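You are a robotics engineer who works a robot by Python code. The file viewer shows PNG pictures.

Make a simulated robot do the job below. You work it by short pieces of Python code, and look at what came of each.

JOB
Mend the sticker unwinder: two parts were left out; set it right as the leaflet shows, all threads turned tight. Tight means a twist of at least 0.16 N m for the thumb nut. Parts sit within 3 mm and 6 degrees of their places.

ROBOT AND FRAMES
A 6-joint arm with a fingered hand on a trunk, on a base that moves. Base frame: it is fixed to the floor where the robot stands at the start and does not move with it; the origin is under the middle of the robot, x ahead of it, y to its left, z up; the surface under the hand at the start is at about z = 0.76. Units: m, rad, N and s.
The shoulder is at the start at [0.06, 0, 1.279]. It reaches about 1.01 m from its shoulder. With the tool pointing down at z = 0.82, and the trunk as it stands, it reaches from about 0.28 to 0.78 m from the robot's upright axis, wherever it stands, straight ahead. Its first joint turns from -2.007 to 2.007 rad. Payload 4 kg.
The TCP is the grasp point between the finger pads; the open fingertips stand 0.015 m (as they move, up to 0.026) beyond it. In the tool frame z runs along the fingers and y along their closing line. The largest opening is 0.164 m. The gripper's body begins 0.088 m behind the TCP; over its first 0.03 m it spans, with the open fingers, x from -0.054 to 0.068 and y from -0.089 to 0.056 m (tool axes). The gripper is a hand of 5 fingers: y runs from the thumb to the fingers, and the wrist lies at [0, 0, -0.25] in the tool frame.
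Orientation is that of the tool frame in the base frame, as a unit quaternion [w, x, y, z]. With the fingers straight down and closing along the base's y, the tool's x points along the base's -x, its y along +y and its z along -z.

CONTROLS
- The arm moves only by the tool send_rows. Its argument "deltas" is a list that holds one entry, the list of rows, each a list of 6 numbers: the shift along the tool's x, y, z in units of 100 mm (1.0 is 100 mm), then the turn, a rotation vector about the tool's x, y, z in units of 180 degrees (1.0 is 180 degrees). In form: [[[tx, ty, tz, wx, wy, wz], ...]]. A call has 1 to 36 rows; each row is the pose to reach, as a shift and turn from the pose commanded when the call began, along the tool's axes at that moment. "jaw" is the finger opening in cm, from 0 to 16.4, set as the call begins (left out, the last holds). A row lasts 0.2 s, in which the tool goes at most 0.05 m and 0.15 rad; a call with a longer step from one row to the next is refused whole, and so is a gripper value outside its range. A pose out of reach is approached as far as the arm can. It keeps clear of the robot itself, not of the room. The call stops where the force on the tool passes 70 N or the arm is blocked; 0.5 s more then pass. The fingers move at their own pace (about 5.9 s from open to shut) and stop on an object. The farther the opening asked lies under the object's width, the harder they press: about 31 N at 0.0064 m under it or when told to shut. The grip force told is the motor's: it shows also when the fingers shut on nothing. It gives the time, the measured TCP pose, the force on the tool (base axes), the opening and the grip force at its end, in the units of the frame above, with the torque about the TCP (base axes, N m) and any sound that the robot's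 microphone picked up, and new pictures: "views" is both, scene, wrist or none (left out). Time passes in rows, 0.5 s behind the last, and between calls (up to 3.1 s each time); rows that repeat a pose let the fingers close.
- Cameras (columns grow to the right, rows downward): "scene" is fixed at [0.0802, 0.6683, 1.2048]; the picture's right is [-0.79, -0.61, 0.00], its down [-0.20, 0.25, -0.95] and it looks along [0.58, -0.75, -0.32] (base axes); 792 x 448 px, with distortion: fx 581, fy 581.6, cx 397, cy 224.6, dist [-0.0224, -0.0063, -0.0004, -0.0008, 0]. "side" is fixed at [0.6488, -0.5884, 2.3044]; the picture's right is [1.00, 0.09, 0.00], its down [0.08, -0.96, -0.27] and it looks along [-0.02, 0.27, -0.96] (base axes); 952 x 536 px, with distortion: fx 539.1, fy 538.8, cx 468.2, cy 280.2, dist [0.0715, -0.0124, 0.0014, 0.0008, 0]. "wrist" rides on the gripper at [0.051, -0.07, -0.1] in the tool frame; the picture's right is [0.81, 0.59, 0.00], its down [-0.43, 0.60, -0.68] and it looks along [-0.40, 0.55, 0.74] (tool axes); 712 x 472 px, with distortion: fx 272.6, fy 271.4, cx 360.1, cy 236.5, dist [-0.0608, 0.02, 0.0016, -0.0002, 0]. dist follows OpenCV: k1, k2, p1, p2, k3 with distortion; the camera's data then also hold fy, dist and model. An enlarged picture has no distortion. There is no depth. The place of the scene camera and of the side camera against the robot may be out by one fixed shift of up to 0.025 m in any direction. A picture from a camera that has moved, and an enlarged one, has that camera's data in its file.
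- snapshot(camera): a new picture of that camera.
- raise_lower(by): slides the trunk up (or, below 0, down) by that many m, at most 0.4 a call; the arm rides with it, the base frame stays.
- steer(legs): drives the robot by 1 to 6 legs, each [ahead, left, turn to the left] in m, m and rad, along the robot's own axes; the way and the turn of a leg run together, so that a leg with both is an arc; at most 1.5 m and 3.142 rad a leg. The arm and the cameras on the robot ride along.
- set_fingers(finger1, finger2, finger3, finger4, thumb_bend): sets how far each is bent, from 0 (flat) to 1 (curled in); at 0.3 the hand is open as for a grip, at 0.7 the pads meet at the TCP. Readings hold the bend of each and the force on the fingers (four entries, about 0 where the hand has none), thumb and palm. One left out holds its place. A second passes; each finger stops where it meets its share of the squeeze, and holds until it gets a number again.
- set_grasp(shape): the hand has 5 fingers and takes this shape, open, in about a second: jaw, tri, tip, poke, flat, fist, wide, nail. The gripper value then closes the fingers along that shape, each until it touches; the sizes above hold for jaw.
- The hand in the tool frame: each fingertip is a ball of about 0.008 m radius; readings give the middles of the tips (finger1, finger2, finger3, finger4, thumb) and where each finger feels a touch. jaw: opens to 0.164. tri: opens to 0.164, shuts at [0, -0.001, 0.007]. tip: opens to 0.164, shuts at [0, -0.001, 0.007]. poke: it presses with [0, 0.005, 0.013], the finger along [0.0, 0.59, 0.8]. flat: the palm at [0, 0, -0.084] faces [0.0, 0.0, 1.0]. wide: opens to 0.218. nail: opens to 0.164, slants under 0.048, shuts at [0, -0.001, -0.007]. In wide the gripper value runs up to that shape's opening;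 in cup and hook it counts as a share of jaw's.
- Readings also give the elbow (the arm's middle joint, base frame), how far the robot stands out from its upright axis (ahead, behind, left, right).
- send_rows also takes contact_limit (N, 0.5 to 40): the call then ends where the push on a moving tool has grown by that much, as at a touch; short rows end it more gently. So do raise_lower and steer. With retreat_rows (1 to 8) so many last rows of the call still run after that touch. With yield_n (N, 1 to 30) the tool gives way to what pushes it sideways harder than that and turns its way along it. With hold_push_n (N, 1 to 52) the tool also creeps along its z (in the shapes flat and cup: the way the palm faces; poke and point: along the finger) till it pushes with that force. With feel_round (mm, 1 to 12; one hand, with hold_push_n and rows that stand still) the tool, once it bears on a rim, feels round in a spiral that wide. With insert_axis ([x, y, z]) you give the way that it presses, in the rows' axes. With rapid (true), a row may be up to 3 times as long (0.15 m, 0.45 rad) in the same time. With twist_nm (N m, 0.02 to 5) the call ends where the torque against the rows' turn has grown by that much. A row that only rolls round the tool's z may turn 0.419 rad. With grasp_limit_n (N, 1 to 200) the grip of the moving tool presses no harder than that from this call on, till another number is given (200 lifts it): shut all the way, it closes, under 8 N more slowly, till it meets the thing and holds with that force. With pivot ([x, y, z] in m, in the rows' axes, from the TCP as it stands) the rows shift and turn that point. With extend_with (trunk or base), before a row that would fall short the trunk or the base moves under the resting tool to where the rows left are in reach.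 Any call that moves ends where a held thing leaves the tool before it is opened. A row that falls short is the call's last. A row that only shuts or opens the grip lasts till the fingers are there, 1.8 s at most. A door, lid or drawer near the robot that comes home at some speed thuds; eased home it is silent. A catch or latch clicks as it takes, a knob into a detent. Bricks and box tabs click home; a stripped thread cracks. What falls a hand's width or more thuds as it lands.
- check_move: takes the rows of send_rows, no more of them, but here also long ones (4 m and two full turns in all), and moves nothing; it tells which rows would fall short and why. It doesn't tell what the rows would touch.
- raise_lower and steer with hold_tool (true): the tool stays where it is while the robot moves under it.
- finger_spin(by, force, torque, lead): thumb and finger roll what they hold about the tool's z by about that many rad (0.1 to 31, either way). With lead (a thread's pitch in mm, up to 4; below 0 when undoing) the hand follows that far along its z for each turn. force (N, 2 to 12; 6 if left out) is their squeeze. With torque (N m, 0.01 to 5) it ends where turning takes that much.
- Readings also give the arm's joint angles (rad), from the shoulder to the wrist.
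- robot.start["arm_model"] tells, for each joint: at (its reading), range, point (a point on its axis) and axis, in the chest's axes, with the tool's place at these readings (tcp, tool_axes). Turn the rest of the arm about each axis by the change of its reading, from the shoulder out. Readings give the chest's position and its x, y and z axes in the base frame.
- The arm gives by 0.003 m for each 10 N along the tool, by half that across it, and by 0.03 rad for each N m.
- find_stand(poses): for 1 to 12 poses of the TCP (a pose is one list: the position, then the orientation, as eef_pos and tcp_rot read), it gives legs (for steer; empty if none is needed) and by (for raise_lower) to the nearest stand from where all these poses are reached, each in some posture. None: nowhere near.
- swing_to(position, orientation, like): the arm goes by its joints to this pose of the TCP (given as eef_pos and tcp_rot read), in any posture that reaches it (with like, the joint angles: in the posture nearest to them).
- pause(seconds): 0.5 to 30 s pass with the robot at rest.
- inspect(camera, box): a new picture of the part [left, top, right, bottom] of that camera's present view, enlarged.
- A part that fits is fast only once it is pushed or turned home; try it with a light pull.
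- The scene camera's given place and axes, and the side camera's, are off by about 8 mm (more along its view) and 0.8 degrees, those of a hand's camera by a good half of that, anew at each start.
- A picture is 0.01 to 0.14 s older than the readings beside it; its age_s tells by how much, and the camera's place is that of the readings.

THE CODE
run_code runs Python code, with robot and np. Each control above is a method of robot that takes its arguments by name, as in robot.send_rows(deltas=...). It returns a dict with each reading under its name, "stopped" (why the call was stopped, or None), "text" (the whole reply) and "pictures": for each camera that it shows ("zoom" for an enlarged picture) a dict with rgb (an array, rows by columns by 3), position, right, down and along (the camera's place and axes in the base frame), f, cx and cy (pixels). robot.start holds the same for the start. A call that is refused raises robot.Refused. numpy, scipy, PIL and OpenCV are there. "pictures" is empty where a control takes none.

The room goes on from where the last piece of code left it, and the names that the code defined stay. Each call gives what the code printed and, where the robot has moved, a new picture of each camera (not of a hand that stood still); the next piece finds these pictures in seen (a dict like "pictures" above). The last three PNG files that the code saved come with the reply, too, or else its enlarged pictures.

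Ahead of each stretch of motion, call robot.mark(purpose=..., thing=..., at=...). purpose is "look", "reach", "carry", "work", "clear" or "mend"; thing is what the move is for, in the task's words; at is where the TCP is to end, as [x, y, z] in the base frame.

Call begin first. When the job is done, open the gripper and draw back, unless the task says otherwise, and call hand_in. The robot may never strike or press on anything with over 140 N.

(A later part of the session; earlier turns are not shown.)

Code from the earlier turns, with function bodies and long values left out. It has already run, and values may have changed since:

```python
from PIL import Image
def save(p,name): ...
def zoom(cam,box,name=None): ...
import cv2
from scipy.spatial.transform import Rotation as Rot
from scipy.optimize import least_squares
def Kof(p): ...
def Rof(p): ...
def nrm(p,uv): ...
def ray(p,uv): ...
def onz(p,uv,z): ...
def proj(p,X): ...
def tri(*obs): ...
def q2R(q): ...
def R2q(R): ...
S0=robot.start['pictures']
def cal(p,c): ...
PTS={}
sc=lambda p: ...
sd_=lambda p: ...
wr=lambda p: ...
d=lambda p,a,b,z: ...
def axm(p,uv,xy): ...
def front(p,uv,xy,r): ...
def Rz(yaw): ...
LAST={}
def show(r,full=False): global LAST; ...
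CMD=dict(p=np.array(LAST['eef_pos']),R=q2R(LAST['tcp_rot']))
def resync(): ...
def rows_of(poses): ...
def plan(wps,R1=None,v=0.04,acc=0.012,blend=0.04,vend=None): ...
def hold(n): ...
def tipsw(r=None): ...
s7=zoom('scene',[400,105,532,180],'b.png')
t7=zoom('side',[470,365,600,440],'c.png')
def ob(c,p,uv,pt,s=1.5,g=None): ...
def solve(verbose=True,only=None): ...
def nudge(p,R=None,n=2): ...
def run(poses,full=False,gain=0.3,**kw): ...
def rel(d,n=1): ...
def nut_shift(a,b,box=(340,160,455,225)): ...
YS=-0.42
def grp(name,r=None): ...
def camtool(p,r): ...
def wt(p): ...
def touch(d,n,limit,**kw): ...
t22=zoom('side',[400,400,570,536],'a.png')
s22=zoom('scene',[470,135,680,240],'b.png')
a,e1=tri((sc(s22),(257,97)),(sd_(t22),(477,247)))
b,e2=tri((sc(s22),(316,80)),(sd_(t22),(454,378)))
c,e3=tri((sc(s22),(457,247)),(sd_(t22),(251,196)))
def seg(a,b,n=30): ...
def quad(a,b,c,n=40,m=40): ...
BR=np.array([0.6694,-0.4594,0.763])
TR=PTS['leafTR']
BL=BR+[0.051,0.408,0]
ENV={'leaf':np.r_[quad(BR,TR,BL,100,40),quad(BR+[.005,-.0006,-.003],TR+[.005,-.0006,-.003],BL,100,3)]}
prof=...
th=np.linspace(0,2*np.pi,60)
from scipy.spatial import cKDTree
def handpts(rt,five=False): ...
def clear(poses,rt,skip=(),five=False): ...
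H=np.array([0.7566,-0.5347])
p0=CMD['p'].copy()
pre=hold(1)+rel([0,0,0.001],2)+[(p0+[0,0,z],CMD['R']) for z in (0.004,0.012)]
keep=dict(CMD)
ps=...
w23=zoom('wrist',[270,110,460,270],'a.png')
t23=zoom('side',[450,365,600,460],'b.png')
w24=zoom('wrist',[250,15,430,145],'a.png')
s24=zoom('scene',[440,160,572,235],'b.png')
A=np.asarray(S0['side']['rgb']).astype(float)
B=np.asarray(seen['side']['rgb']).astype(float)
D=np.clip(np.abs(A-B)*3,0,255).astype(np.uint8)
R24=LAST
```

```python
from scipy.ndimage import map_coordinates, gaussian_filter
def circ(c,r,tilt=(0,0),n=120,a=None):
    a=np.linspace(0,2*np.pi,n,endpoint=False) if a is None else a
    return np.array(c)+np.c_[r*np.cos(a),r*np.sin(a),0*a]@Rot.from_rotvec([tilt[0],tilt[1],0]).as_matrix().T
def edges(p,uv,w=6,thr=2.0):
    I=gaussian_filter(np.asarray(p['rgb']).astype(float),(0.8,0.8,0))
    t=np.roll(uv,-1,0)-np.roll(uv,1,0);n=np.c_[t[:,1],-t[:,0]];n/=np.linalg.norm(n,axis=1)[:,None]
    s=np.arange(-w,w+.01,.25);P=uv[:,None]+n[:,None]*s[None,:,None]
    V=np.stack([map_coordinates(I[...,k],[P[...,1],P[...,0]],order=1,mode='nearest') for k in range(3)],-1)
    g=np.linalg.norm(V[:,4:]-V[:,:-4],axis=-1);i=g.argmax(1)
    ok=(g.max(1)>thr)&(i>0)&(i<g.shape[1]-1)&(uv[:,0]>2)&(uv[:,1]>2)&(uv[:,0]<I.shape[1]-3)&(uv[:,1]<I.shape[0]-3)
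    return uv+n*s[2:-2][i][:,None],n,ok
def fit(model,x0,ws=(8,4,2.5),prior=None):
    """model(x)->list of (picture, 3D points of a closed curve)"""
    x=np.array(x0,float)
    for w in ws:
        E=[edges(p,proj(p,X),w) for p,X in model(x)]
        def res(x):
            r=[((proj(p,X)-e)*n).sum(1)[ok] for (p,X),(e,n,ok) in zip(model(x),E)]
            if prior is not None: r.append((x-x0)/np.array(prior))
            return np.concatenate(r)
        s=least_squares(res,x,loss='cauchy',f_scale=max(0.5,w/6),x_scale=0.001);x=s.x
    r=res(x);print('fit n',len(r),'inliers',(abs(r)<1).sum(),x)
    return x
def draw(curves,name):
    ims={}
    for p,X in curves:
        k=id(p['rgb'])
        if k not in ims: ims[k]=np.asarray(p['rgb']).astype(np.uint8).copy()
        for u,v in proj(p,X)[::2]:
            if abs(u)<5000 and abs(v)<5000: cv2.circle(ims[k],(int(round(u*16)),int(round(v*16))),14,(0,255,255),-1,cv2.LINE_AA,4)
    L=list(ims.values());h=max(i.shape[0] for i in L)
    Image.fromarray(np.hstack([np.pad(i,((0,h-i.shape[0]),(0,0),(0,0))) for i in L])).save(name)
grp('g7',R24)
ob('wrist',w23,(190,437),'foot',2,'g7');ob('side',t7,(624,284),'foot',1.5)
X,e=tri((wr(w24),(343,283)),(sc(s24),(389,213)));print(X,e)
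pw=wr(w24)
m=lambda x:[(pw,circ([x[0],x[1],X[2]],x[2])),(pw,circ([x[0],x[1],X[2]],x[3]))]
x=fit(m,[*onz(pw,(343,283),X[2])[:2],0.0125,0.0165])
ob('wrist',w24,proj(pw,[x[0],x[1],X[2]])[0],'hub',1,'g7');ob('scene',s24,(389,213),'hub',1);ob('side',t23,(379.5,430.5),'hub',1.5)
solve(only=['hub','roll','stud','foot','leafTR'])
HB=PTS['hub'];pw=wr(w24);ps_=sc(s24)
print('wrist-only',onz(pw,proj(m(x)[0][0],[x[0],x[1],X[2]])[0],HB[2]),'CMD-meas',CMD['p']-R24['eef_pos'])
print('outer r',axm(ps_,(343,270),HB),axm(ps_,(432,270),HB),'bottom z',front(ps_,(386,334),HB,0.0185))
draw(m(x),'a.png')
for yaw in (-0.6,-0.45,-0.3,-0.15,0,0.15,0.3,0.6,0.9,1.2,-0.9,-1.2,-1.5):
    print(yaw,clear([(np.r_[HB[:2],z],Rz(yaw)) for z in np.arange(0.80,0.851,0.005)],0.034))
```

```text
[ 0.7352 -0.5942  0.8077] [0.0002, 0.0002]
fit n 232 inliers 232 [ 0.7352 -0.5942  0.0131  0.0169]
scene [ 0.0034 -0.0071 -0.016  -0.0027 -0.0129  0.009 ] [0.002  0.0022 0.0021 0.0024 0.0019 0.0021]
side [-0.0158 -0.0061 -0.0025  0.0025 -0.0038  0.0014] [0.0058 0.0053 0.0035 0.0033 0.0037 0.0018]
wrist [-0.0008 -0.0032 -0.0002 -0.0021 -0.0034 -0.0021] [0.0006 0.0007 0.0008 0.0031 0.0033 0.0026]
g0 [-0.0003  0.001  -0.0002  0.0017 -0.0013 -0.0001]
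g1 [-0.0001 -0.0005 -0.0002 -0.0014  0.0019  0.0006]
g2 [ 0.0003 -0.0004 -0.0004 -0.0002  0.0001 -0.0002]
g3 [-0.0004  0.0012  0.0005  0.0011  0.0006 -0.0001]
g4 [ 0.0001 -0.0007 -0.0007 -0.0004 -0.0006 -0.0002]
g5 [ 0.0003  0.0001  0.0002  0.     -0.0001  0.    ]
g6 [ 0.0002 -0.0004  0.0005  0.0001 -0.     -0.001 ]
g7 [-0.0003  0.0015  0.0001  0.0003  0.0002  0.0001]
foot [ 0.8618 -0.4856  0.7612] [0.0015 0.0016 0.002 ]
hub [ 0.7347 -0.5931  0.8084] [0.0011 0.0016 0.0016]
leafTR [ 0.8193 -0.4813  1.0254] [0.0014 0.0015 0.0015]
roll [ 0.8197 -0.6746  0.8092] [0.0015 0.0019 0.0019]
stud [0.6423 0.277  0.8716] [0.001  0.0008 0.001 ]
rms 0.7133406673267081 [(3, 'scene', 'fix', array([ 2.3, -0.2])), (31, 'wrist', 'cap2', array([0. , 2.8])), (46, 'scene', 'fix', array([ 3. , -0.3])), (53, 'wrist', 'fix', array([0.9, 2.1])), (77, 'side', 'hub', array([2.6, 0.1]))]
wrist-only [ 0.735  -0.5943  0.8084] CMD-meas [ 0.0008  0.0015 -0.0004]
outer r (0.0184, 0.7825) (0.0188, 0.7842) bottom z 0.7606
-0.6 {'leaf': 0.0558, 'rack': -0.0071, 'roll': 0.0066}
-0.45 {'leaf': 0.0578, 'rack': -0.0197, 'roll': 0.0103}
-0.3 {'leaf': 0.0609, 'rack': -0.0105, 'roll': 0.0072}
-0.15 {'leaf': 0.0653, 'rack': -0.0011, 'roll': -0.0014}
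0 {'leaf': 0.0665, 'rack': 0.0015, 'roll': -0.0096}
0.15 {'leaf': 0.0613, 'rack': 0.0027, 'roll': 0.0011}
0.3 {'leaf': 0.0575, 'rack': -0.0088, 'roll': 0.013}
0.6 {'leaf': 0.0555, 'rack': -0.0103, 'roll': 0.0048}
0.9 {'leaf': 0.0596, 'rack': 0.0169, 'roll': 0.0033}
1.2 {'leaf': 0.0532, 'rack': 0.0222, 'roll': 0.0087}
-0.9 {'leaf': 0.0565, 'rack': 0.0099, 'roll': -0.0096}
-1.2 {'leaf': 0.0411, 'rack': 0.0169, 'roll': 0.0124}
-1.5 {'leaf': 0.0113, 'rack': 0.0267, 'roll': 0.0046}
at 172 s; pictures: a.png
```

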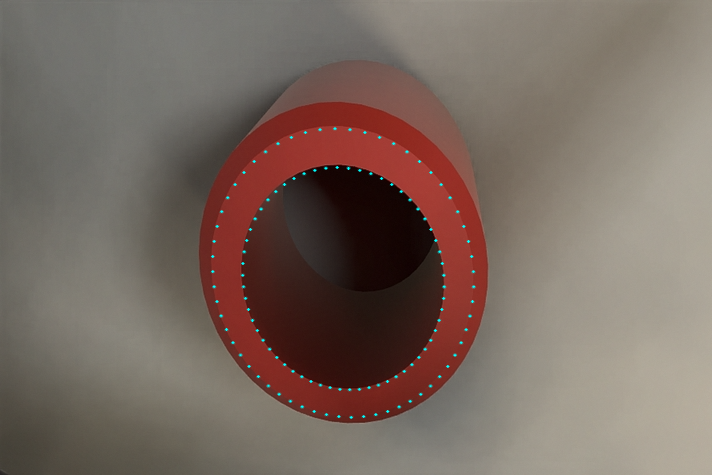

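```python
a,e1=tri((sc(s22),(257,97)),(sd_(t22),(479,247)));b,e2=tri((sc(s22),(316,80)),(sd_(t22),(456,378)));c,e3=tri((sc(s22),(457,247)),(sd_(t22),(251,196)))
print(a,b,c)
prof=[]
for k in range(4):
  for dy in (-.003,.003):
    off=(b-a)*k/2;off[2]=0;off[1]+=dy
    top=a+off-np.array([0,0,0] if k%2==0 else [0,0,0.03]);mid=top+(c-a)*0.22*[1,1,0];low=c+off;m2=a+off+(c-a)*0.35*[1,1,0]-[0,0,0.03]
    prof+=[seg(top*[1,1,0]+[0,0,.763],top),seg(top,mid),seg(mid,m2),seg(m2,low+[0.02,0,0]),seg(low+[0.02,0,0],low)]
rc=onz(sd_(t22),(486,218),0.785);re=onz(sd_(t22),(567,511),0.81)
ENV['rack']=np.concatenate(prof+[seg(rc,rc+[-.168,.018,0]),seg(rc,rc+[-.024,-.22,0]),seg(re,re+[-.32,.034,0]),seg(re,re-[0,0,.04]),seg(re+[-.004,-.038,0],re+[-.324,-.004,0])])
RL=PTS['roll'].copy()
ENV['roll']=np.concatenate([circ([RL[0],RL[1],z],r_) for z,r_ in ((.77,.05),(.79,.05),(.811,.05),(.811,.04),(.811,.03),(.811,.02))])
ENV['hub']=np.concatenate([circ([HB[0],HB[1],z],.019) for z in (.78,.79,.80,.808)])
BR=onz(sd_(t7),(140,180),0.763);TR=PTS['leafTR'];BL=BR+[0.051,0.408,0]
ENV['leaf']=np.r_[quad(BR,TR,BL,100,40),quad(BR+[.005,-.0006,-.003],TR+[.005,-.0006,-.003],BL,100,3)]
HP=np.array([0.7354,-0.5930])
for yaw in np.arange(-1.0,-1.55,-0.05):
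    print(round(yaw,2),clear([(np.r_[HP,z],Rz(yaw)) for z in np.arange(0.802,0.851,0.005)],0.034,skip=['hub']))
YH=-1.28
ps=plan([[HP[0],HP[1],0.845]],Rz(YH),v=0.01,acc=0.005)
print(len(ps),clear(ps,0.035));print(robot.check_move(deltas=[rows_of(ps)])['text'])
```

```text
[ 0.6751 -0.645   0.9145] [ 0.6672 -0.7202  0.9143] [ 0.5283 -0.63    0.8396]
-1.0 {'leaf': 0.056, 'rack': 0.0101, 'roll': -0.0003}
-1.05 {'leaf': 0.0573, 'rack': 0.0114, 'roll': 0.0041}
-1.1 {'leaf': 0.0516, 'rack': 0.013, 'roll': 0.0084}
-1.15 {'leaf': 0.046, 'rack': 0.015, 'roll': 0.0128}
-1.2 {'leaf': 0.0404, 'rack': 0.0171, 'roll': 0.0172}
-1.25 {'leaf': 0.0348, 'rack': 0.0195, 'roll': 0.0157}
-1.3 {'leaf': 0.0293, 'rack': 0.022, 'roll': 0.0142}
-1.35 {'leaf': 0.024, 'rack': 0.0246, 'roll': 0.0128}
-1.4 {'leaf': 0.0187, 'rack': 0.0272, 'roll': 0.0116}
-1.45 {'leaf': 0.0138, 'rack': 0.0288, 'roll': 0.0105}
-1.5 {'leaf': 0.0093, 'rack': 0.0275, 'roll': 0.0097}
11 {'leaf': 0.0159, 'rack': 0.0204, 'roll': 0.0175, 'hub': 0.018}
every row is in reach
fingertips at the last pose, as now bent (base frame): [[0.668, -0.495, 0.855], [0.756, -0.566, 0.838], [0.769, -0.605, 0.838], [0.732, -0.711, 0.855], [0.702, -0.603, 0.837]]
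at 172 s; pictures: scene, wrist, side
```

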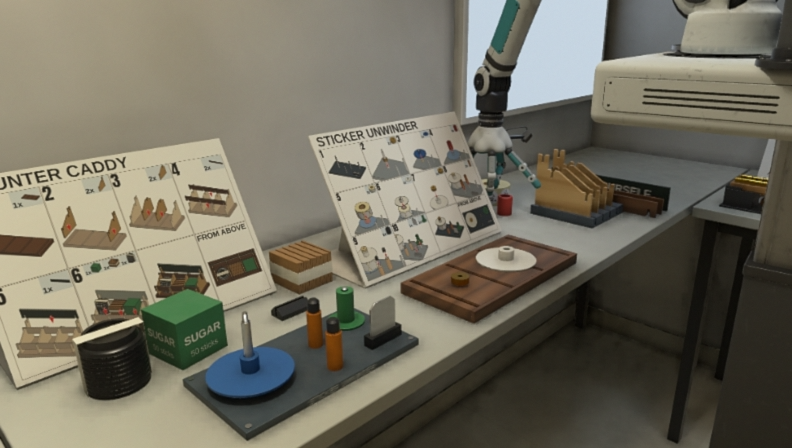

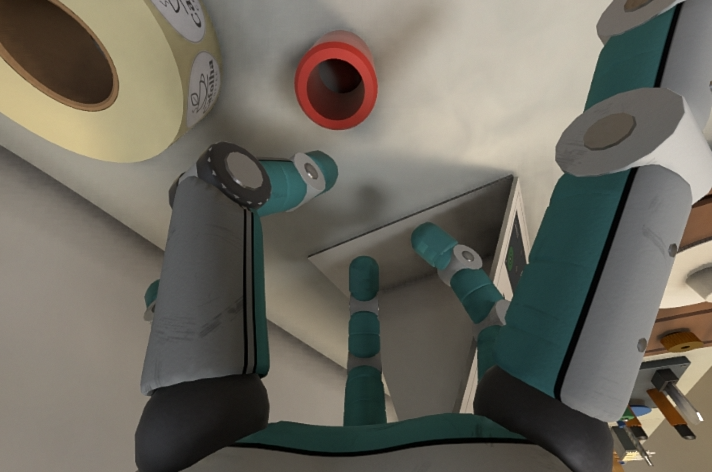

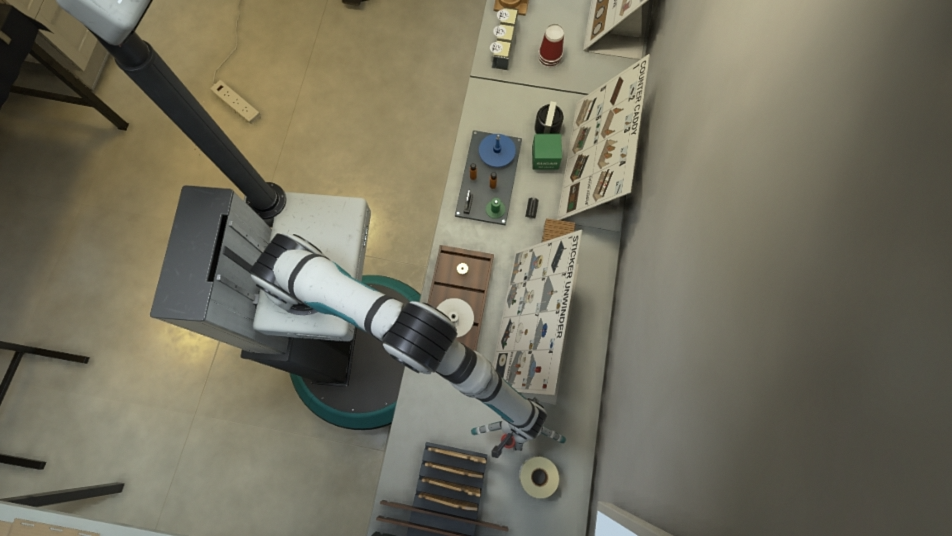

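```python
YH=-1.23
robot.mark(purpose='reach',thing='red hub',at=[0.735,-0.593,0.803])
ps=plan([[HP[0],HP[1],0.843]],Rz(YH),v=0.01,acc=0.005);print(clear(ps,0.035))
r=run(ps,jaw=5.1)
w25=zoom('wrist',[270,110,460,270])
pw=wr(w25)
m=lambda x:[(pw,circ([x[0],x[1],0.8084],0.0131)),(pw,circ([x[0],x[1],0.8084],0.0169))]
x=fit(m,HP,ws=(10,6,3));draw(m(x),'a.png')
print('hub in tool',onz(wt(w25),proj(pw,np.r_[x,0.8084])[0],CMD['p'][2]-0.8084),CMD['p'])
```

```text
{'leaf': 0.0159, 'rack': 0.0183, 'roll': 0.017, 'hub': 0.0179}
t 174.3 stopped: None
   eef_pos [0.7351, -0.5938, 0.8413]
   tcp_rot [-0.001, 0.578, 0.816, -0.001]
   ft_force [0.1, -0.1, 0.0]
   wrist_torque [-0.03, 0.03, 0.01]
   width 0.0512
   gripper_force 0.1
   finger forces [0.0, 0.0, 0.0, 0.0, 0.0, 0.1]
   fingertips [[0.1127, -0.0367, -0.0116], [0.0189, 0.0274, 0.0073], [-0.0201, 0.0281, 0.0071], [-0.1112, -0.0357, -0.0086], [0.0005, -0.0337, 0.006]]
  + joints allow a turn about the tool's z of [3.84, -2.094]
   err [-0.0003 -0.0008 -0.0017] [-0.0005  0.0028 -0.0026]
fit n 208 inliers 115 [ 0.7335 -0.593 ]
hub in tool [ 0.0002 -0.0017  0.0341] [ 0.7353 -0.5932  0.8425]
at 174 s; pictures: scene, wrist, side, a.png
```

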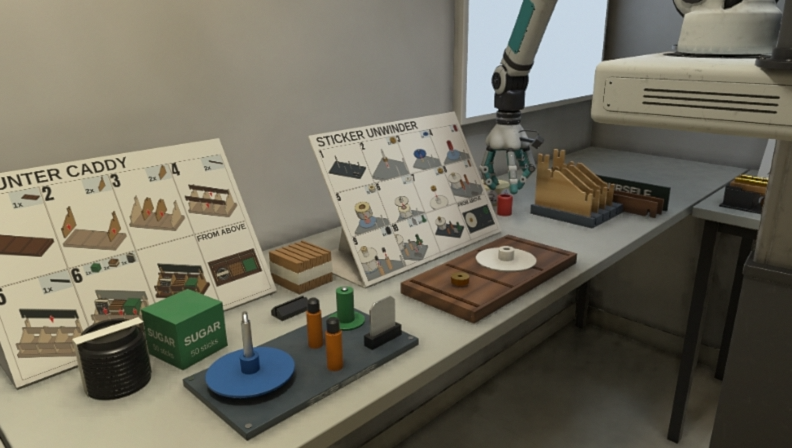

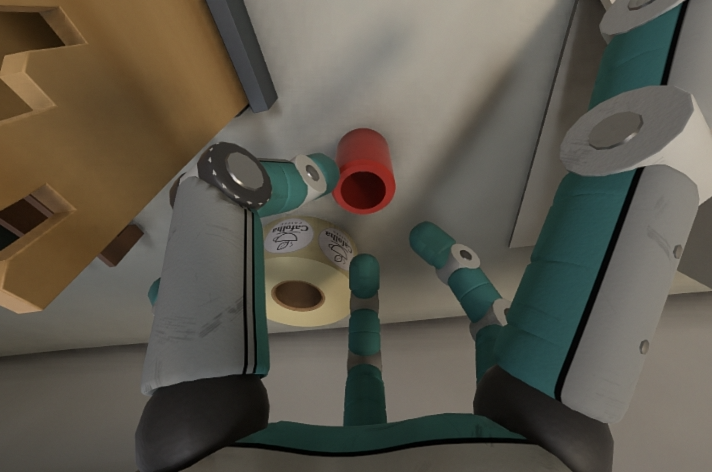

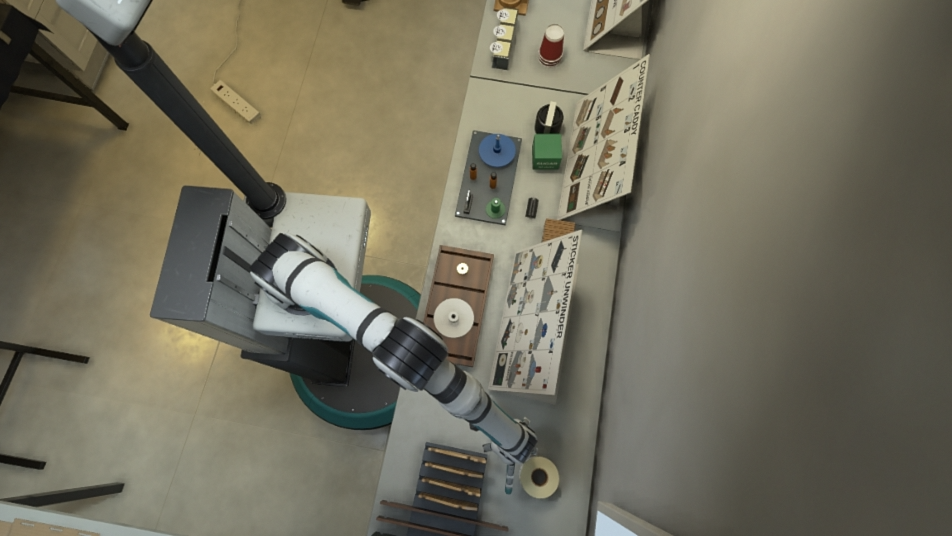

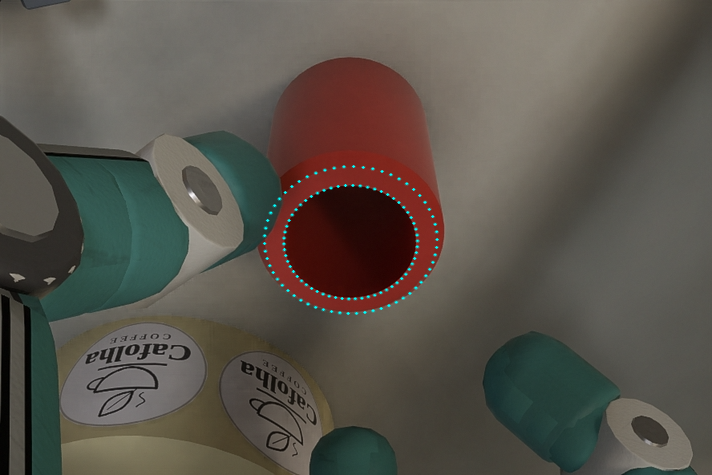

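```python
grp('g8');ob('wrist',w25,proj(pw,np.r_[x,0.8084])[0],'hub',1,'g8')
w25b=zoom('wrist',[240,240,360,340]);R25=LAST
r=run(plan([[0.7343,-0.5933,0.802]],Rz(YH),v=0.015,acc=0.006))
if not r['stopped']: r=run(hold(5),jaw=2.8,grasp_limit_n=12)
w26=zoom('wrist',[260,130,470,300],'a.png');s26=zoom('scene',[440,160,572,235],'b.png')
```

```text
t 175.7 stopped: None
   eef_pos [0.7341, -0.5928, 0.801]
   tcp_rot [-0.001, 0.577, 0.817, 0.0]
   ft_force [0.0, 0.0, 0.2]
   wrist_torque [0.01, -0.03, -0.03]
   width 0.0512
   gripper_force 0.1
   finger forces [0.1, 0.1, 0.1, 0.1, 0.0, 0.1]
   fingertips [[0.1127, -0.0367, -0.0116], [0.0189, 0.0274, 0.0073], [-0.0201, 0.0281, 0.0071], [-0.1112, -0.0357, -0.0086], [0.0005, -0.0337, 0.006]]
  + joints allow a turn about the tool's z of [3.84, -2.094]
   err [-0.0002  0.0005 -0.001 ] [0.0012 0.0016 0.0002]
t 177.6 stopped: None
   eef_pos [0.7345, -0.5929, 0.8014]
   tcp_rot [-0.001, 0.577, 0.817, 0.0]
   ft_force [0.5, 0.4, -0.8]
   wrist_torque [0.0, -0.02, -0.01]
   width 0.0346
   gripper_force 11.7
   finger forces [0.0, 6.1, 7.2, 0.1, 10.4, 0.0]
   fingertips [[0.0921, -0.0299, 0.0037], [0.0142, 0.019, 0.0065], [-0.0144, 0.02, 0.0058], [-0.0923, -0.0302, 0.0045], [0.0, -0.0239, 0.0057]]
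  + mean force [-0.03, 0.28, 0.03]
  + touch [None, [0.0097, 0.015, 0.0057], [-0.0109, 0.0158, 0.0053], None, [-0.0007, -0.0191, 0.0053]]
  + joints allow a turn about the tool's z of [3.84, -2.094]
   err [ 0.0003  0.0003 -0.0003] [0.0008 0.0011 0.0001]
at 178 s; pictures: scene, wrist, side, a.png, b.png
```

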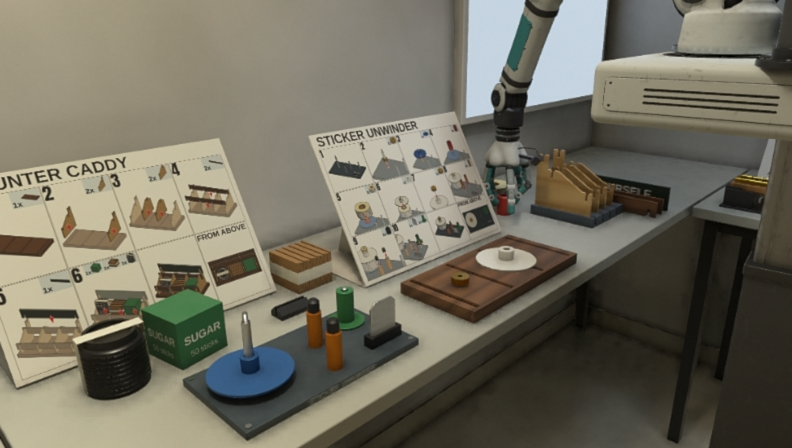

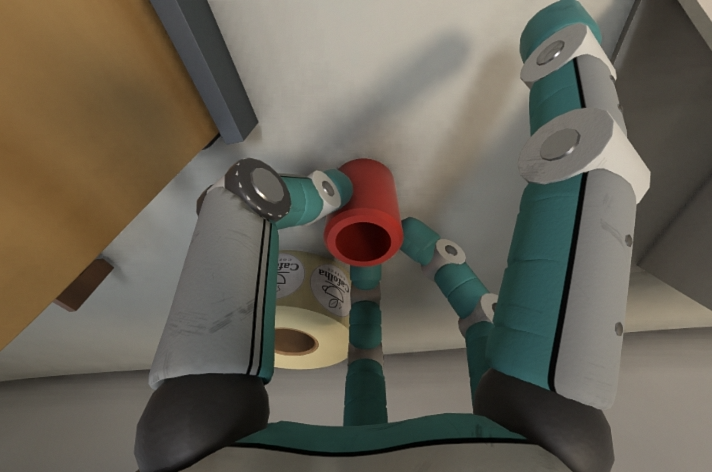

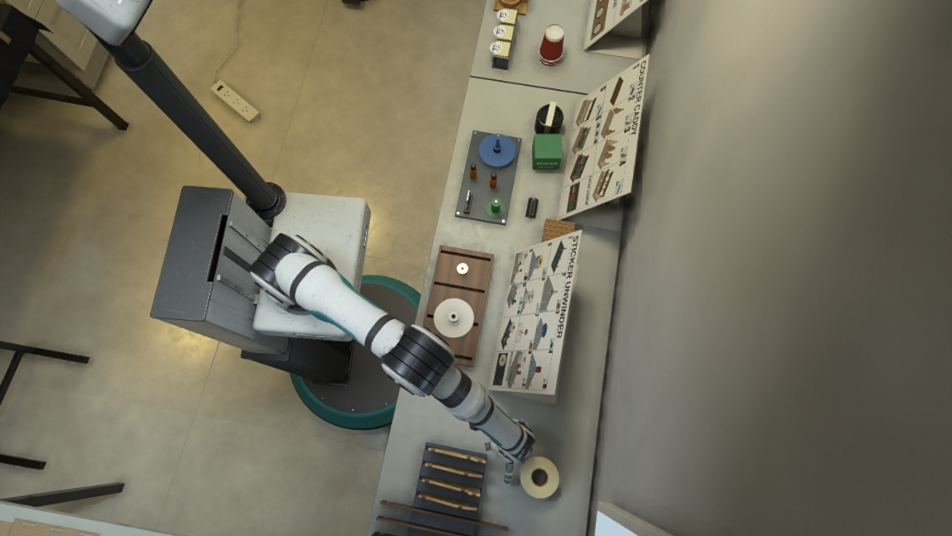

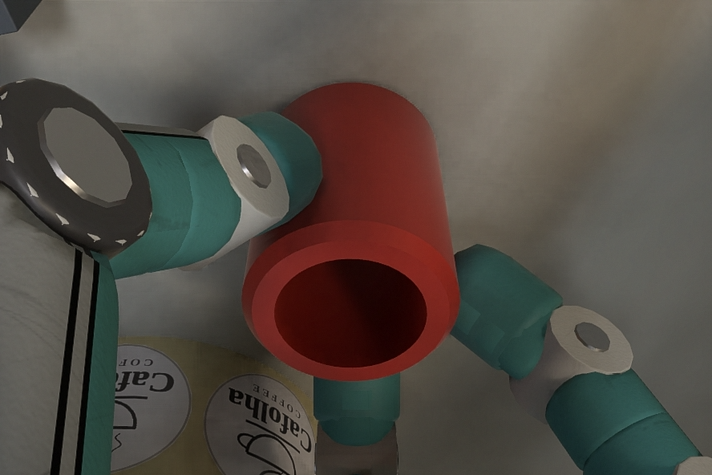

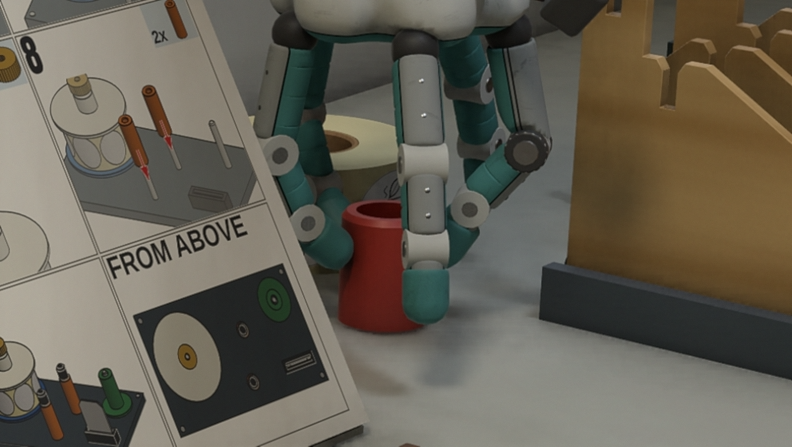

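```python
SP=np.array([0.6422,0.277])
p0=CMD['p'].copy()
ps=plan([[p0[0],p0[1],0.95],[0.60,-0.48,0.96],[SP[0],SP[1],0.965],[SP[0],SP[1],0.925]],Rz(YS),v=0.045,acc=0.01,blend=[0.05,0.1,0.03])
cl=clear(ps,0.025,skip=['hub']);print(len(ps),cl);print(robot.check_move(deltas=[rows_of(ps)])['text'])
assert min(cl.values())>0.01
robot.mark(purpose='carry',thing='red hub',at=[0.642,0.277,0.83])
r=run(ps)
if not r['stopped'] and np.linalg.norm(np.array(r['eef_pos'][:2])-SP)<0.004:
    w27=zoom('wrist',[260,130,470,300],'c.png');R27=LAST
    r=run(plan([[SP[0],SP[1],0.862]],Rz(YS),v=0.015,acc=0.006))
w28=zoom('wrist',[260,130,470,300],'a.png');s28=zoom('scene',[180,305,312,385],'b.png');print(CMD['p'])
```

```text
28 {'leaf': 0.0416, 'rack': 0.0187, 'roll': 0.0221}
every row is in reach
fingertips at the last pose, as now bent (base frame): [[0.545, 0.287, 0.921], [0.637, 0.3, 0.919], [0.663, 0.289, 0.919], [0.713, 0.212, 0.921], [0.632, 0.255, 0.919]]
t 184.4 stopped: None
   eef_pos [0.6416, 0.2775, 0.9244]
   tcp_rot [0.0, 0.207, 0.978, -0.002]
   ft_force [-0.6, 0.0, -0.3]
   wrist_torque [-0.03, 0.01, 0.0]
   width 0.0334
   gripper_force 12.0
   finger forces [0.0, 6.1, 7.7, 0.1, 9.6, 0.1]
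   fingertips [[0.0897, -0.0293, 0.005], [0.0142, 0.019, 0.0065], [-0.0144, 0.02, 0.0058], [-0.0915, -0.0297, 0.0047], [0.0006, -0.0246, 0.0067]]
  + touch [None, [0.0096, 0.0148, 0.0058], [-0.01, 0.0163, 0.0058], None, [-0.0008, -0.0184, 0.0071]]
  + joints allow a turn about the tool's z of [3.142, -2.793]
   err [-0.0006  0.0005 -0.0006] [-0.0039  0.0008  0.0028]
t 186.2 stopped: None
   eef_pos [0.6428, 0.2762, 0.8623]
   tcp_rot [0.0, 0.207, 0.978, -0.002]
   ft_force [0.5, 0.2, -1.9]
   wrist_torque [0.01, -0.01, -0.03]
   width 0.0334
   gripper_force 12.0
   finger forces [0.1, 6.2, 8.2, 0.0, 10.2, 0.0]
   fingertips [[0.0897, -0.0293, 0.005], [0.0142, 0.019, 0.0065], [-0.0144, 0.02, 0.0058], [-0.0915, -0.0297, 0.0047], [0.0002, -0.0243, 0.0064]]
  + touch [None, [0.01, 0.0151, 0.0066], [-0.0098, 0.016, 0.0057], None, [-0.001, -0.0193, 0.0066]]
  + joints allow a turn about the tool's z of [3.142, -2.793]
   err [ 0.0006 -0.0008  0.0003] [-0.0039  0.0008  0.0028]
[0.6424 0.2768 0.8621]
at 186 s; pictures: scene, wrist, side, c.png, a.png, b.png
```

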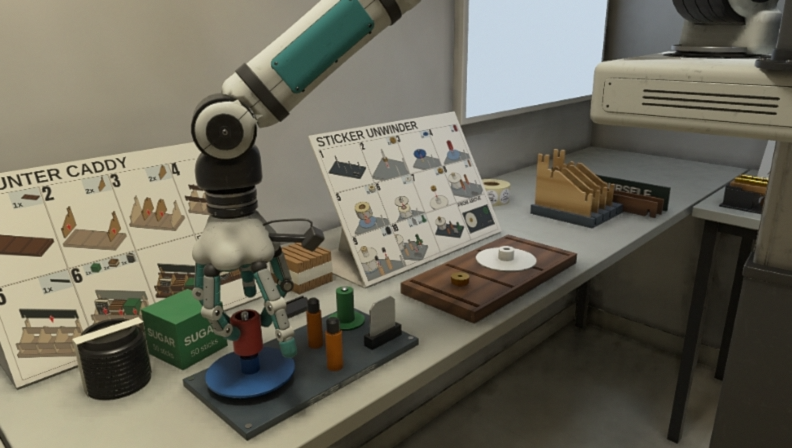

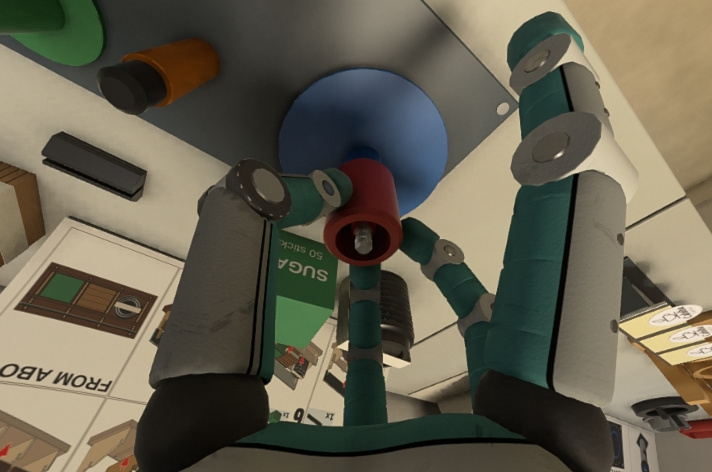

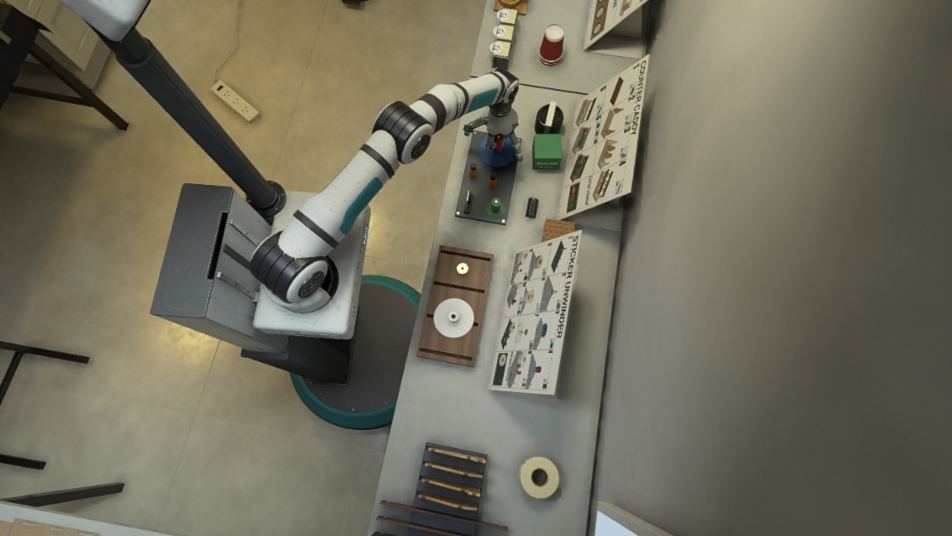

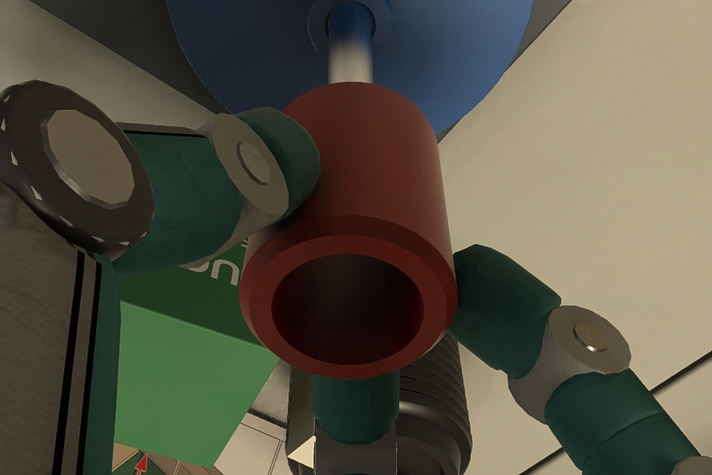

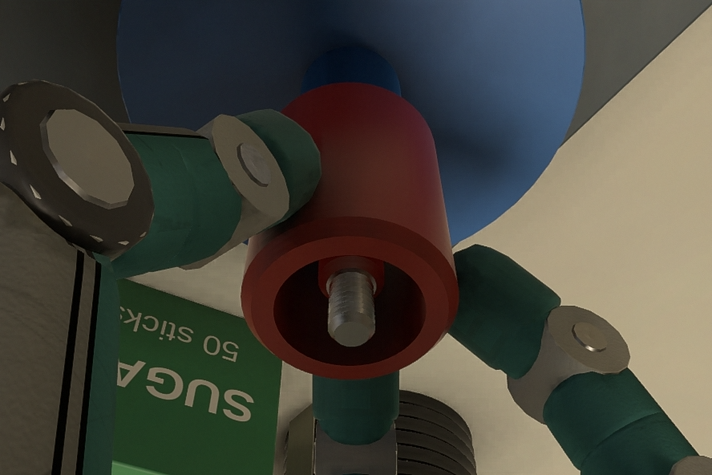

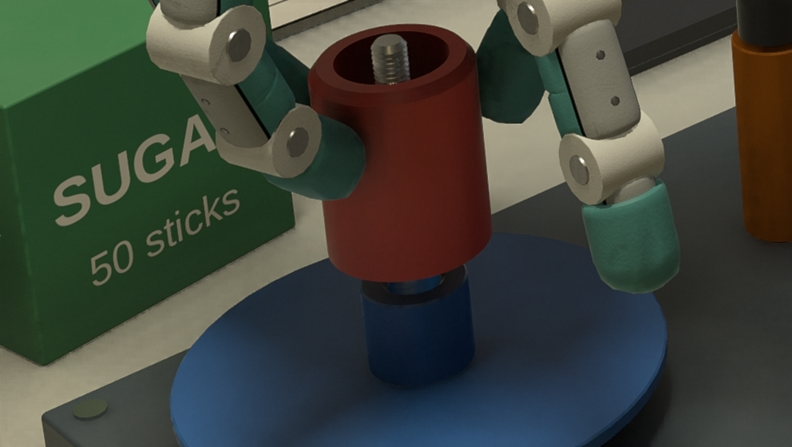

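```python
CMD['R']=Rot.from_rotvec([-0.0035,0.0008,0.0028]).as_matrix()@Rz(YS)
r=touch([0,0,-0.038],12,4)
w29=zoom('wrist',[260,110,470,330],'a.png');s29=zoom('scene',[180,305,330,410],'b.png');print(CMD['p'])
```

```text
t 189.2 stopped: stopped in row 12: the force on the tool changed by as much as was asked; the commanded pose now lies on the row's line, as far along as the tool got
   eef_pos [0.6424, 0.2762, 0.8299]
   tcp_rot [0.0, 0.207, 0.978, -0.002]
   ft_force [0.1, -0.4, 2.0]
   wrist_torque [0.01, -0.01, 0.0]
   width 0.0339
   gripper_force 12.1
   finger forces [0.0, 6.5, 8.3, 0.1, 10.8, 0.0]
   fingertips [[0.0897, -0.0293, 0.005], [0.0142, 0.019, 0.0065], [-0.0144, 0.02, 0.0058], [-0.0915, -0.0297, 0.0047], [0.0002, -0.0243, 0.0064]]
  + touch [None, [0.0099, 0.0154, 0.0062], [-0.0102, 0.0156, 0.0062], None, [-0.0006, -0.0193, 0.0059]]
  + joints allow a turn about the tool's z of [3.142, -2.793]
  + stopped in row 12 the force on the tool changed by as much as was asked; the commanded pose now lies on the row's line, as far along as the tool got
[0.6424 0.2768 0.8299]
at 189 s; pictures: scene, wrist, side, a.png, b.png
```

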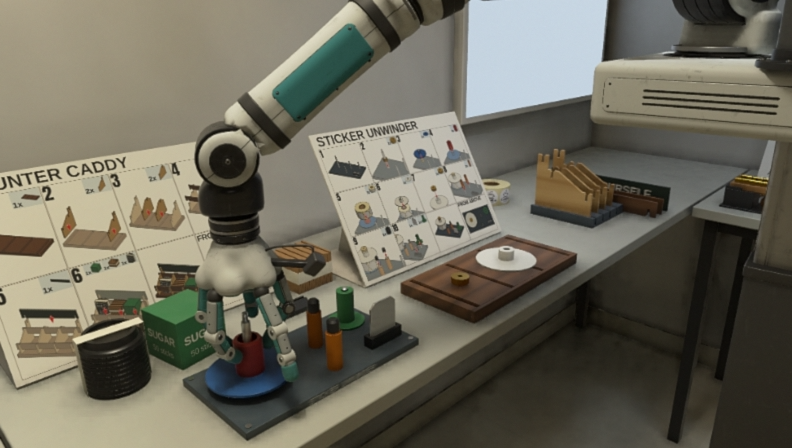

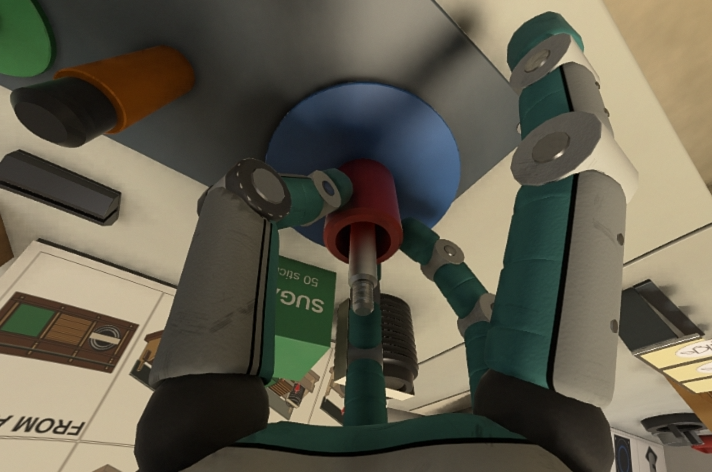

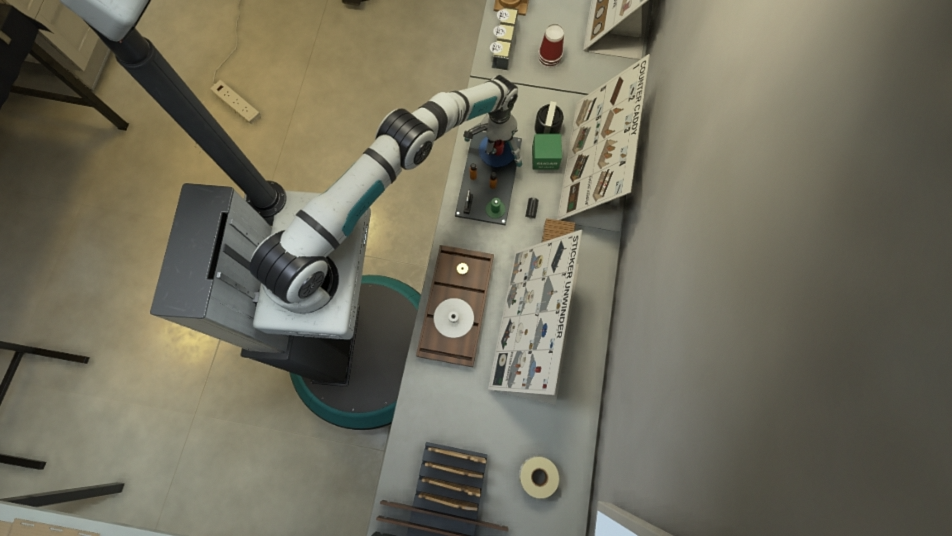

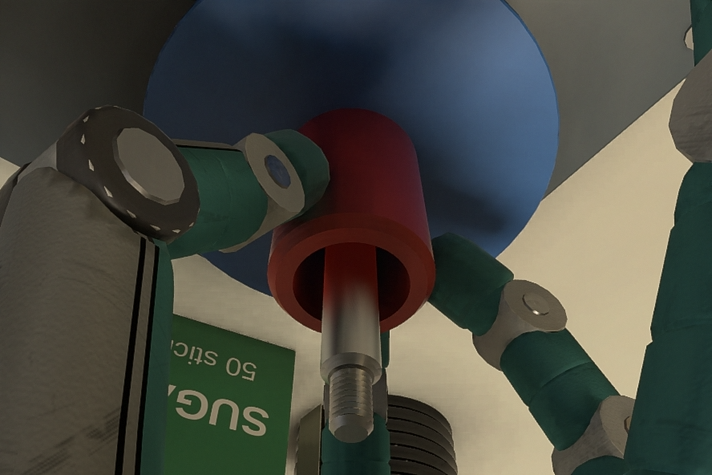

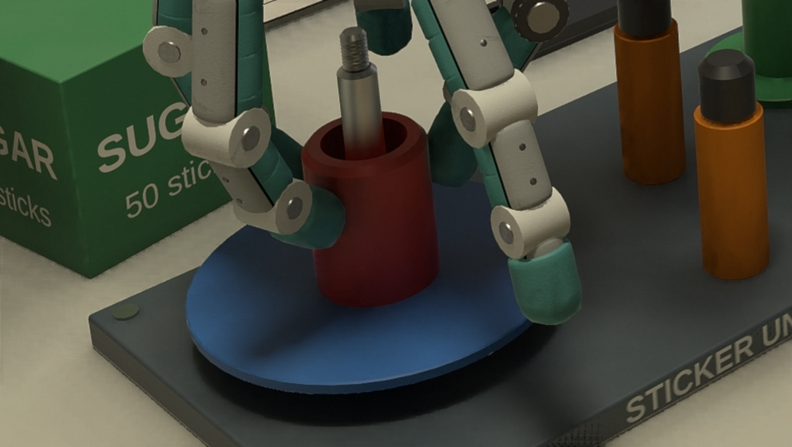

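```python
t30=zoom('side',[470,400,620,510]);p=sd_(t30)
m=lambda x:[(p,circ([x[0],x[1],0.810],x[2])),(p,circ([x[0],x[1],0.810],x[3])),(p,circ([x[0],x[1],0.810],x[4]))]
x=fit(m,[RL[0],RL[1],0.0495,0.0222,0.0197],ws=(4,2.5,1.5));draw(m(x),'a.png')
pw=wr(w25b)
m2=lambda y:[(pw,circ([y[0],y[1],0.810],x[2])),(pw,circ([y[0],y[1],0.810],x[3]))]
y=fit(m2,x[:2],ws=(12,6,3));draw(m2(y),'b.png')
w1=onz(sd_(S0['side']),(622,230),.762);w2=onz(sd_(S0['side']),(593,500),.762);w2=w1+(w2-w1)*1.3
ENV['wall']=quad(w1,w2,w1+[0,0,.5],100,40)
for yaw in np.arange(0.4,-1.3,-0.1):
    print(round(yaw,2),clear([(np.r_[RL[:2],z],Rz(yaw)) for z in np.arange(0.80,0.93,0.005)],0.067,skip=['hub','roll']))
print('window',tri((sc(s7),(358,118)),(sd_(t30),(735,492))))
```

```text
fit n 360 inliers 360 [ 0.8193 -0.6743  0.0498  0.0227  0.0195]
fit n 78 inliers 36 [ 0.8168 -0.6733]
0.4 {'leaf': 0.1222, 'rack': 0.0389, 'wall': 0.0246}
0.3 {'leaf': 0.1255, 'rack': 0.0476, 'wall': 0.0231}
0.2 {'leaf': 0.1295, 'rack': 0.0404, 'wall': 0.0229}
0.1 {'leaf': 0.1341, 'rack': 0.0341, 'wall': 0.0238}
0.0 {'leaf': 0.1298, 'rack': 0.0303, 'wall': 0.0256}
-0.1 {'leaf': 0.1258, 'rack': 0.0258, 'wall': 0.0287}
-0.2 {'leaf': 0.1224, 'rack': 0.021, 'wall': 0.033}
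-0.3 {'leaf': 0.1198, 'rack': 0.0203, 'wall': 0.0384}
-0.4 {'leaf': 0.1181, 'rack': 0.0213, 'wall': 0.0448}
-0.5 {'leaf': 0.1173, 'rack': 0.0186, 'wall': 0.0522}
-0.6 {'leaf': 0.1175, 'rack': 0.021, 'wall': 0.0605}
-0.7 {'leaf': 0.1186, 'rack': 0.027, 'wall': 0.0697}
-0.8 {'leaf': 0.1207, 'rack': 0.0342, 'wall': 0.0713}
-0.9 {'leaf': 0.1235, 'rack': 0.0369, 'wall': 0.0699}
-1.0 {'leaf': 0.1192, 'rack': 0.0325, 'wall': 0.0693}
-1.1 {'leaf': 0.1094, 'rack': 0.0306, 'wall': 0.0695}
-1.2 {'leaf': 0.1004, 'rack': 0.0313, 'wall': 0.0702}
window (array([ 0.9409, -0.7034,  0.9533]), [0.0025, 0.0025])
at 189 s; pictures: a.png, b.png
```

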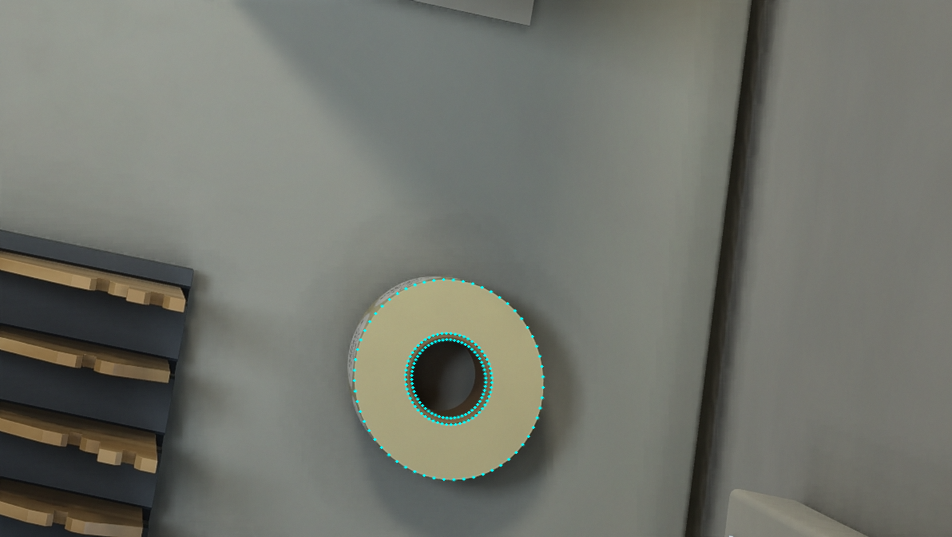

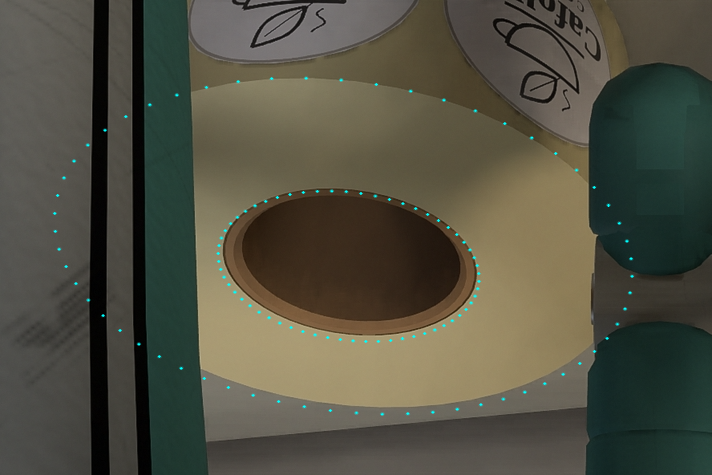

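```python
ENV['window']=quad(np.array([0.938,-0.70,0.95]),np.array([0.91,-0.95,0.95]),np.array([0.938,-0.70,1.4]),30,40)
YR=-0.85;RP=np.array([0.8185,-0.674])
p0=CMD['p'].copy()
pre=hold(2)+[(p0+[0,0,z],CMD['R']) for z in (0.002,0.009,0.024)]
keep=dict(CMD);CMD['p']=pre[-1][0]
ps=plan([[p0[0],p0[1],0.95],[0.60,-0.48,0.965],[RP[0],RP[1],0.96],[RP[0],RP[1],0.848]],Rz(YR),v=0.046,acc=0.013,blend=[0.045,0.1,0.06])
CMD.update(keep)
cl=clear(ps,0.067,skip=['hub']);print(len(ps),cl);print(robot.check_move(deltas=[rows_of(ps+[(np.r_[RP,0.798],Rz(YR))])])['text'])
assert min(cl.values())>0.015
robot.mark(purpose='clear',thing='red hub',at=[0.642,0.277,0.854])
r=run(pre,jaw=6.0)
robot.mark(purpose='reach',thing='sticker roll',at=[0.8185,-0.674,0.80])
r=run(ps,jaw=11.8)
w31=zoom('wrist',[220,80,520,290],'a.png');s31=zoom('scene',[180,305,330,410],'b.png');s31b=zoom('scene',[440,160,572,235],'c.png')
```

```text
29 {'leaf': 0.0534, 'rack': 0.0314, 'roll': 0.0244, 'wall': 0.0719, 'window': 0.0526}
every row is in reach
fingertips at the last pose, as now bent (base frame): [[0.735, -0.626, 0.788], [0.82, -0.651, 0.787], [0.839, -0.672, 0.787], [0.853, -0.762, 0.788], [0.797, -0.69, 0.787]]
t 191.7 stopped: None
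   eef_pos [0.641, 0.2762, 0.852]
   tcp_rot [0.001, 0.207, 0.978, -0.001]
   ft_force [-1.0, -0.6, 1.1]
   wrist_torque [0.02, -0.02, -0.02]
   width 0.0589
   gripper_force 0.1
   finger forces [0.1, 0.0, 0.0, 0.0, 0.0, 0.1]
   fingertips [[0.1133, -0.0374, -0.0111], [0.0217, 0.0296, 0.0057], [-0.0211, 0.0301, 0.0068], [-0.1134, -0.036, -0.0114], [0.0002, -0.0386, 0.0066]]
  + joints allow a turn about the tool's z of [3.142, -2.793]
   err [-0.0014 -0.0006 -0.0019] [ 0.0011 -0.0023  0.    ]
t 198.5 stopped: None
   eef_pos [0.8153, -0.6728, 0.8461]
   tcp_rot [-0.001, 0.413, 0.911, 0.003]
   ft_force [0.7, 0.2, -0.6]
   wrist_torque [0.03, 0.04, 0.03]
   width 0.1167
   gripper_force 0.1
   finger forces [0.0, 0.1, 0.0, 0.1, 0.1, 0.1]
   fingertips [[0.1133, -0.0374, -0.0111], [0.0396, 0.0542, 0.0069], [-0.0392, 0.0539, 0.0064], [-0.1134, -0.036, -0.0114], [-0.0007, -0.0668, 0.007]]
  + joints allow a turn about the tool's z of [4.189, -1.571]
   err [-0.0032  0.0012 -0.0019] [ 0.0063 -0.0007 -0.0013]
at 199 s; pictures: scene, wrist, side, a.png, b.png, c.png
```

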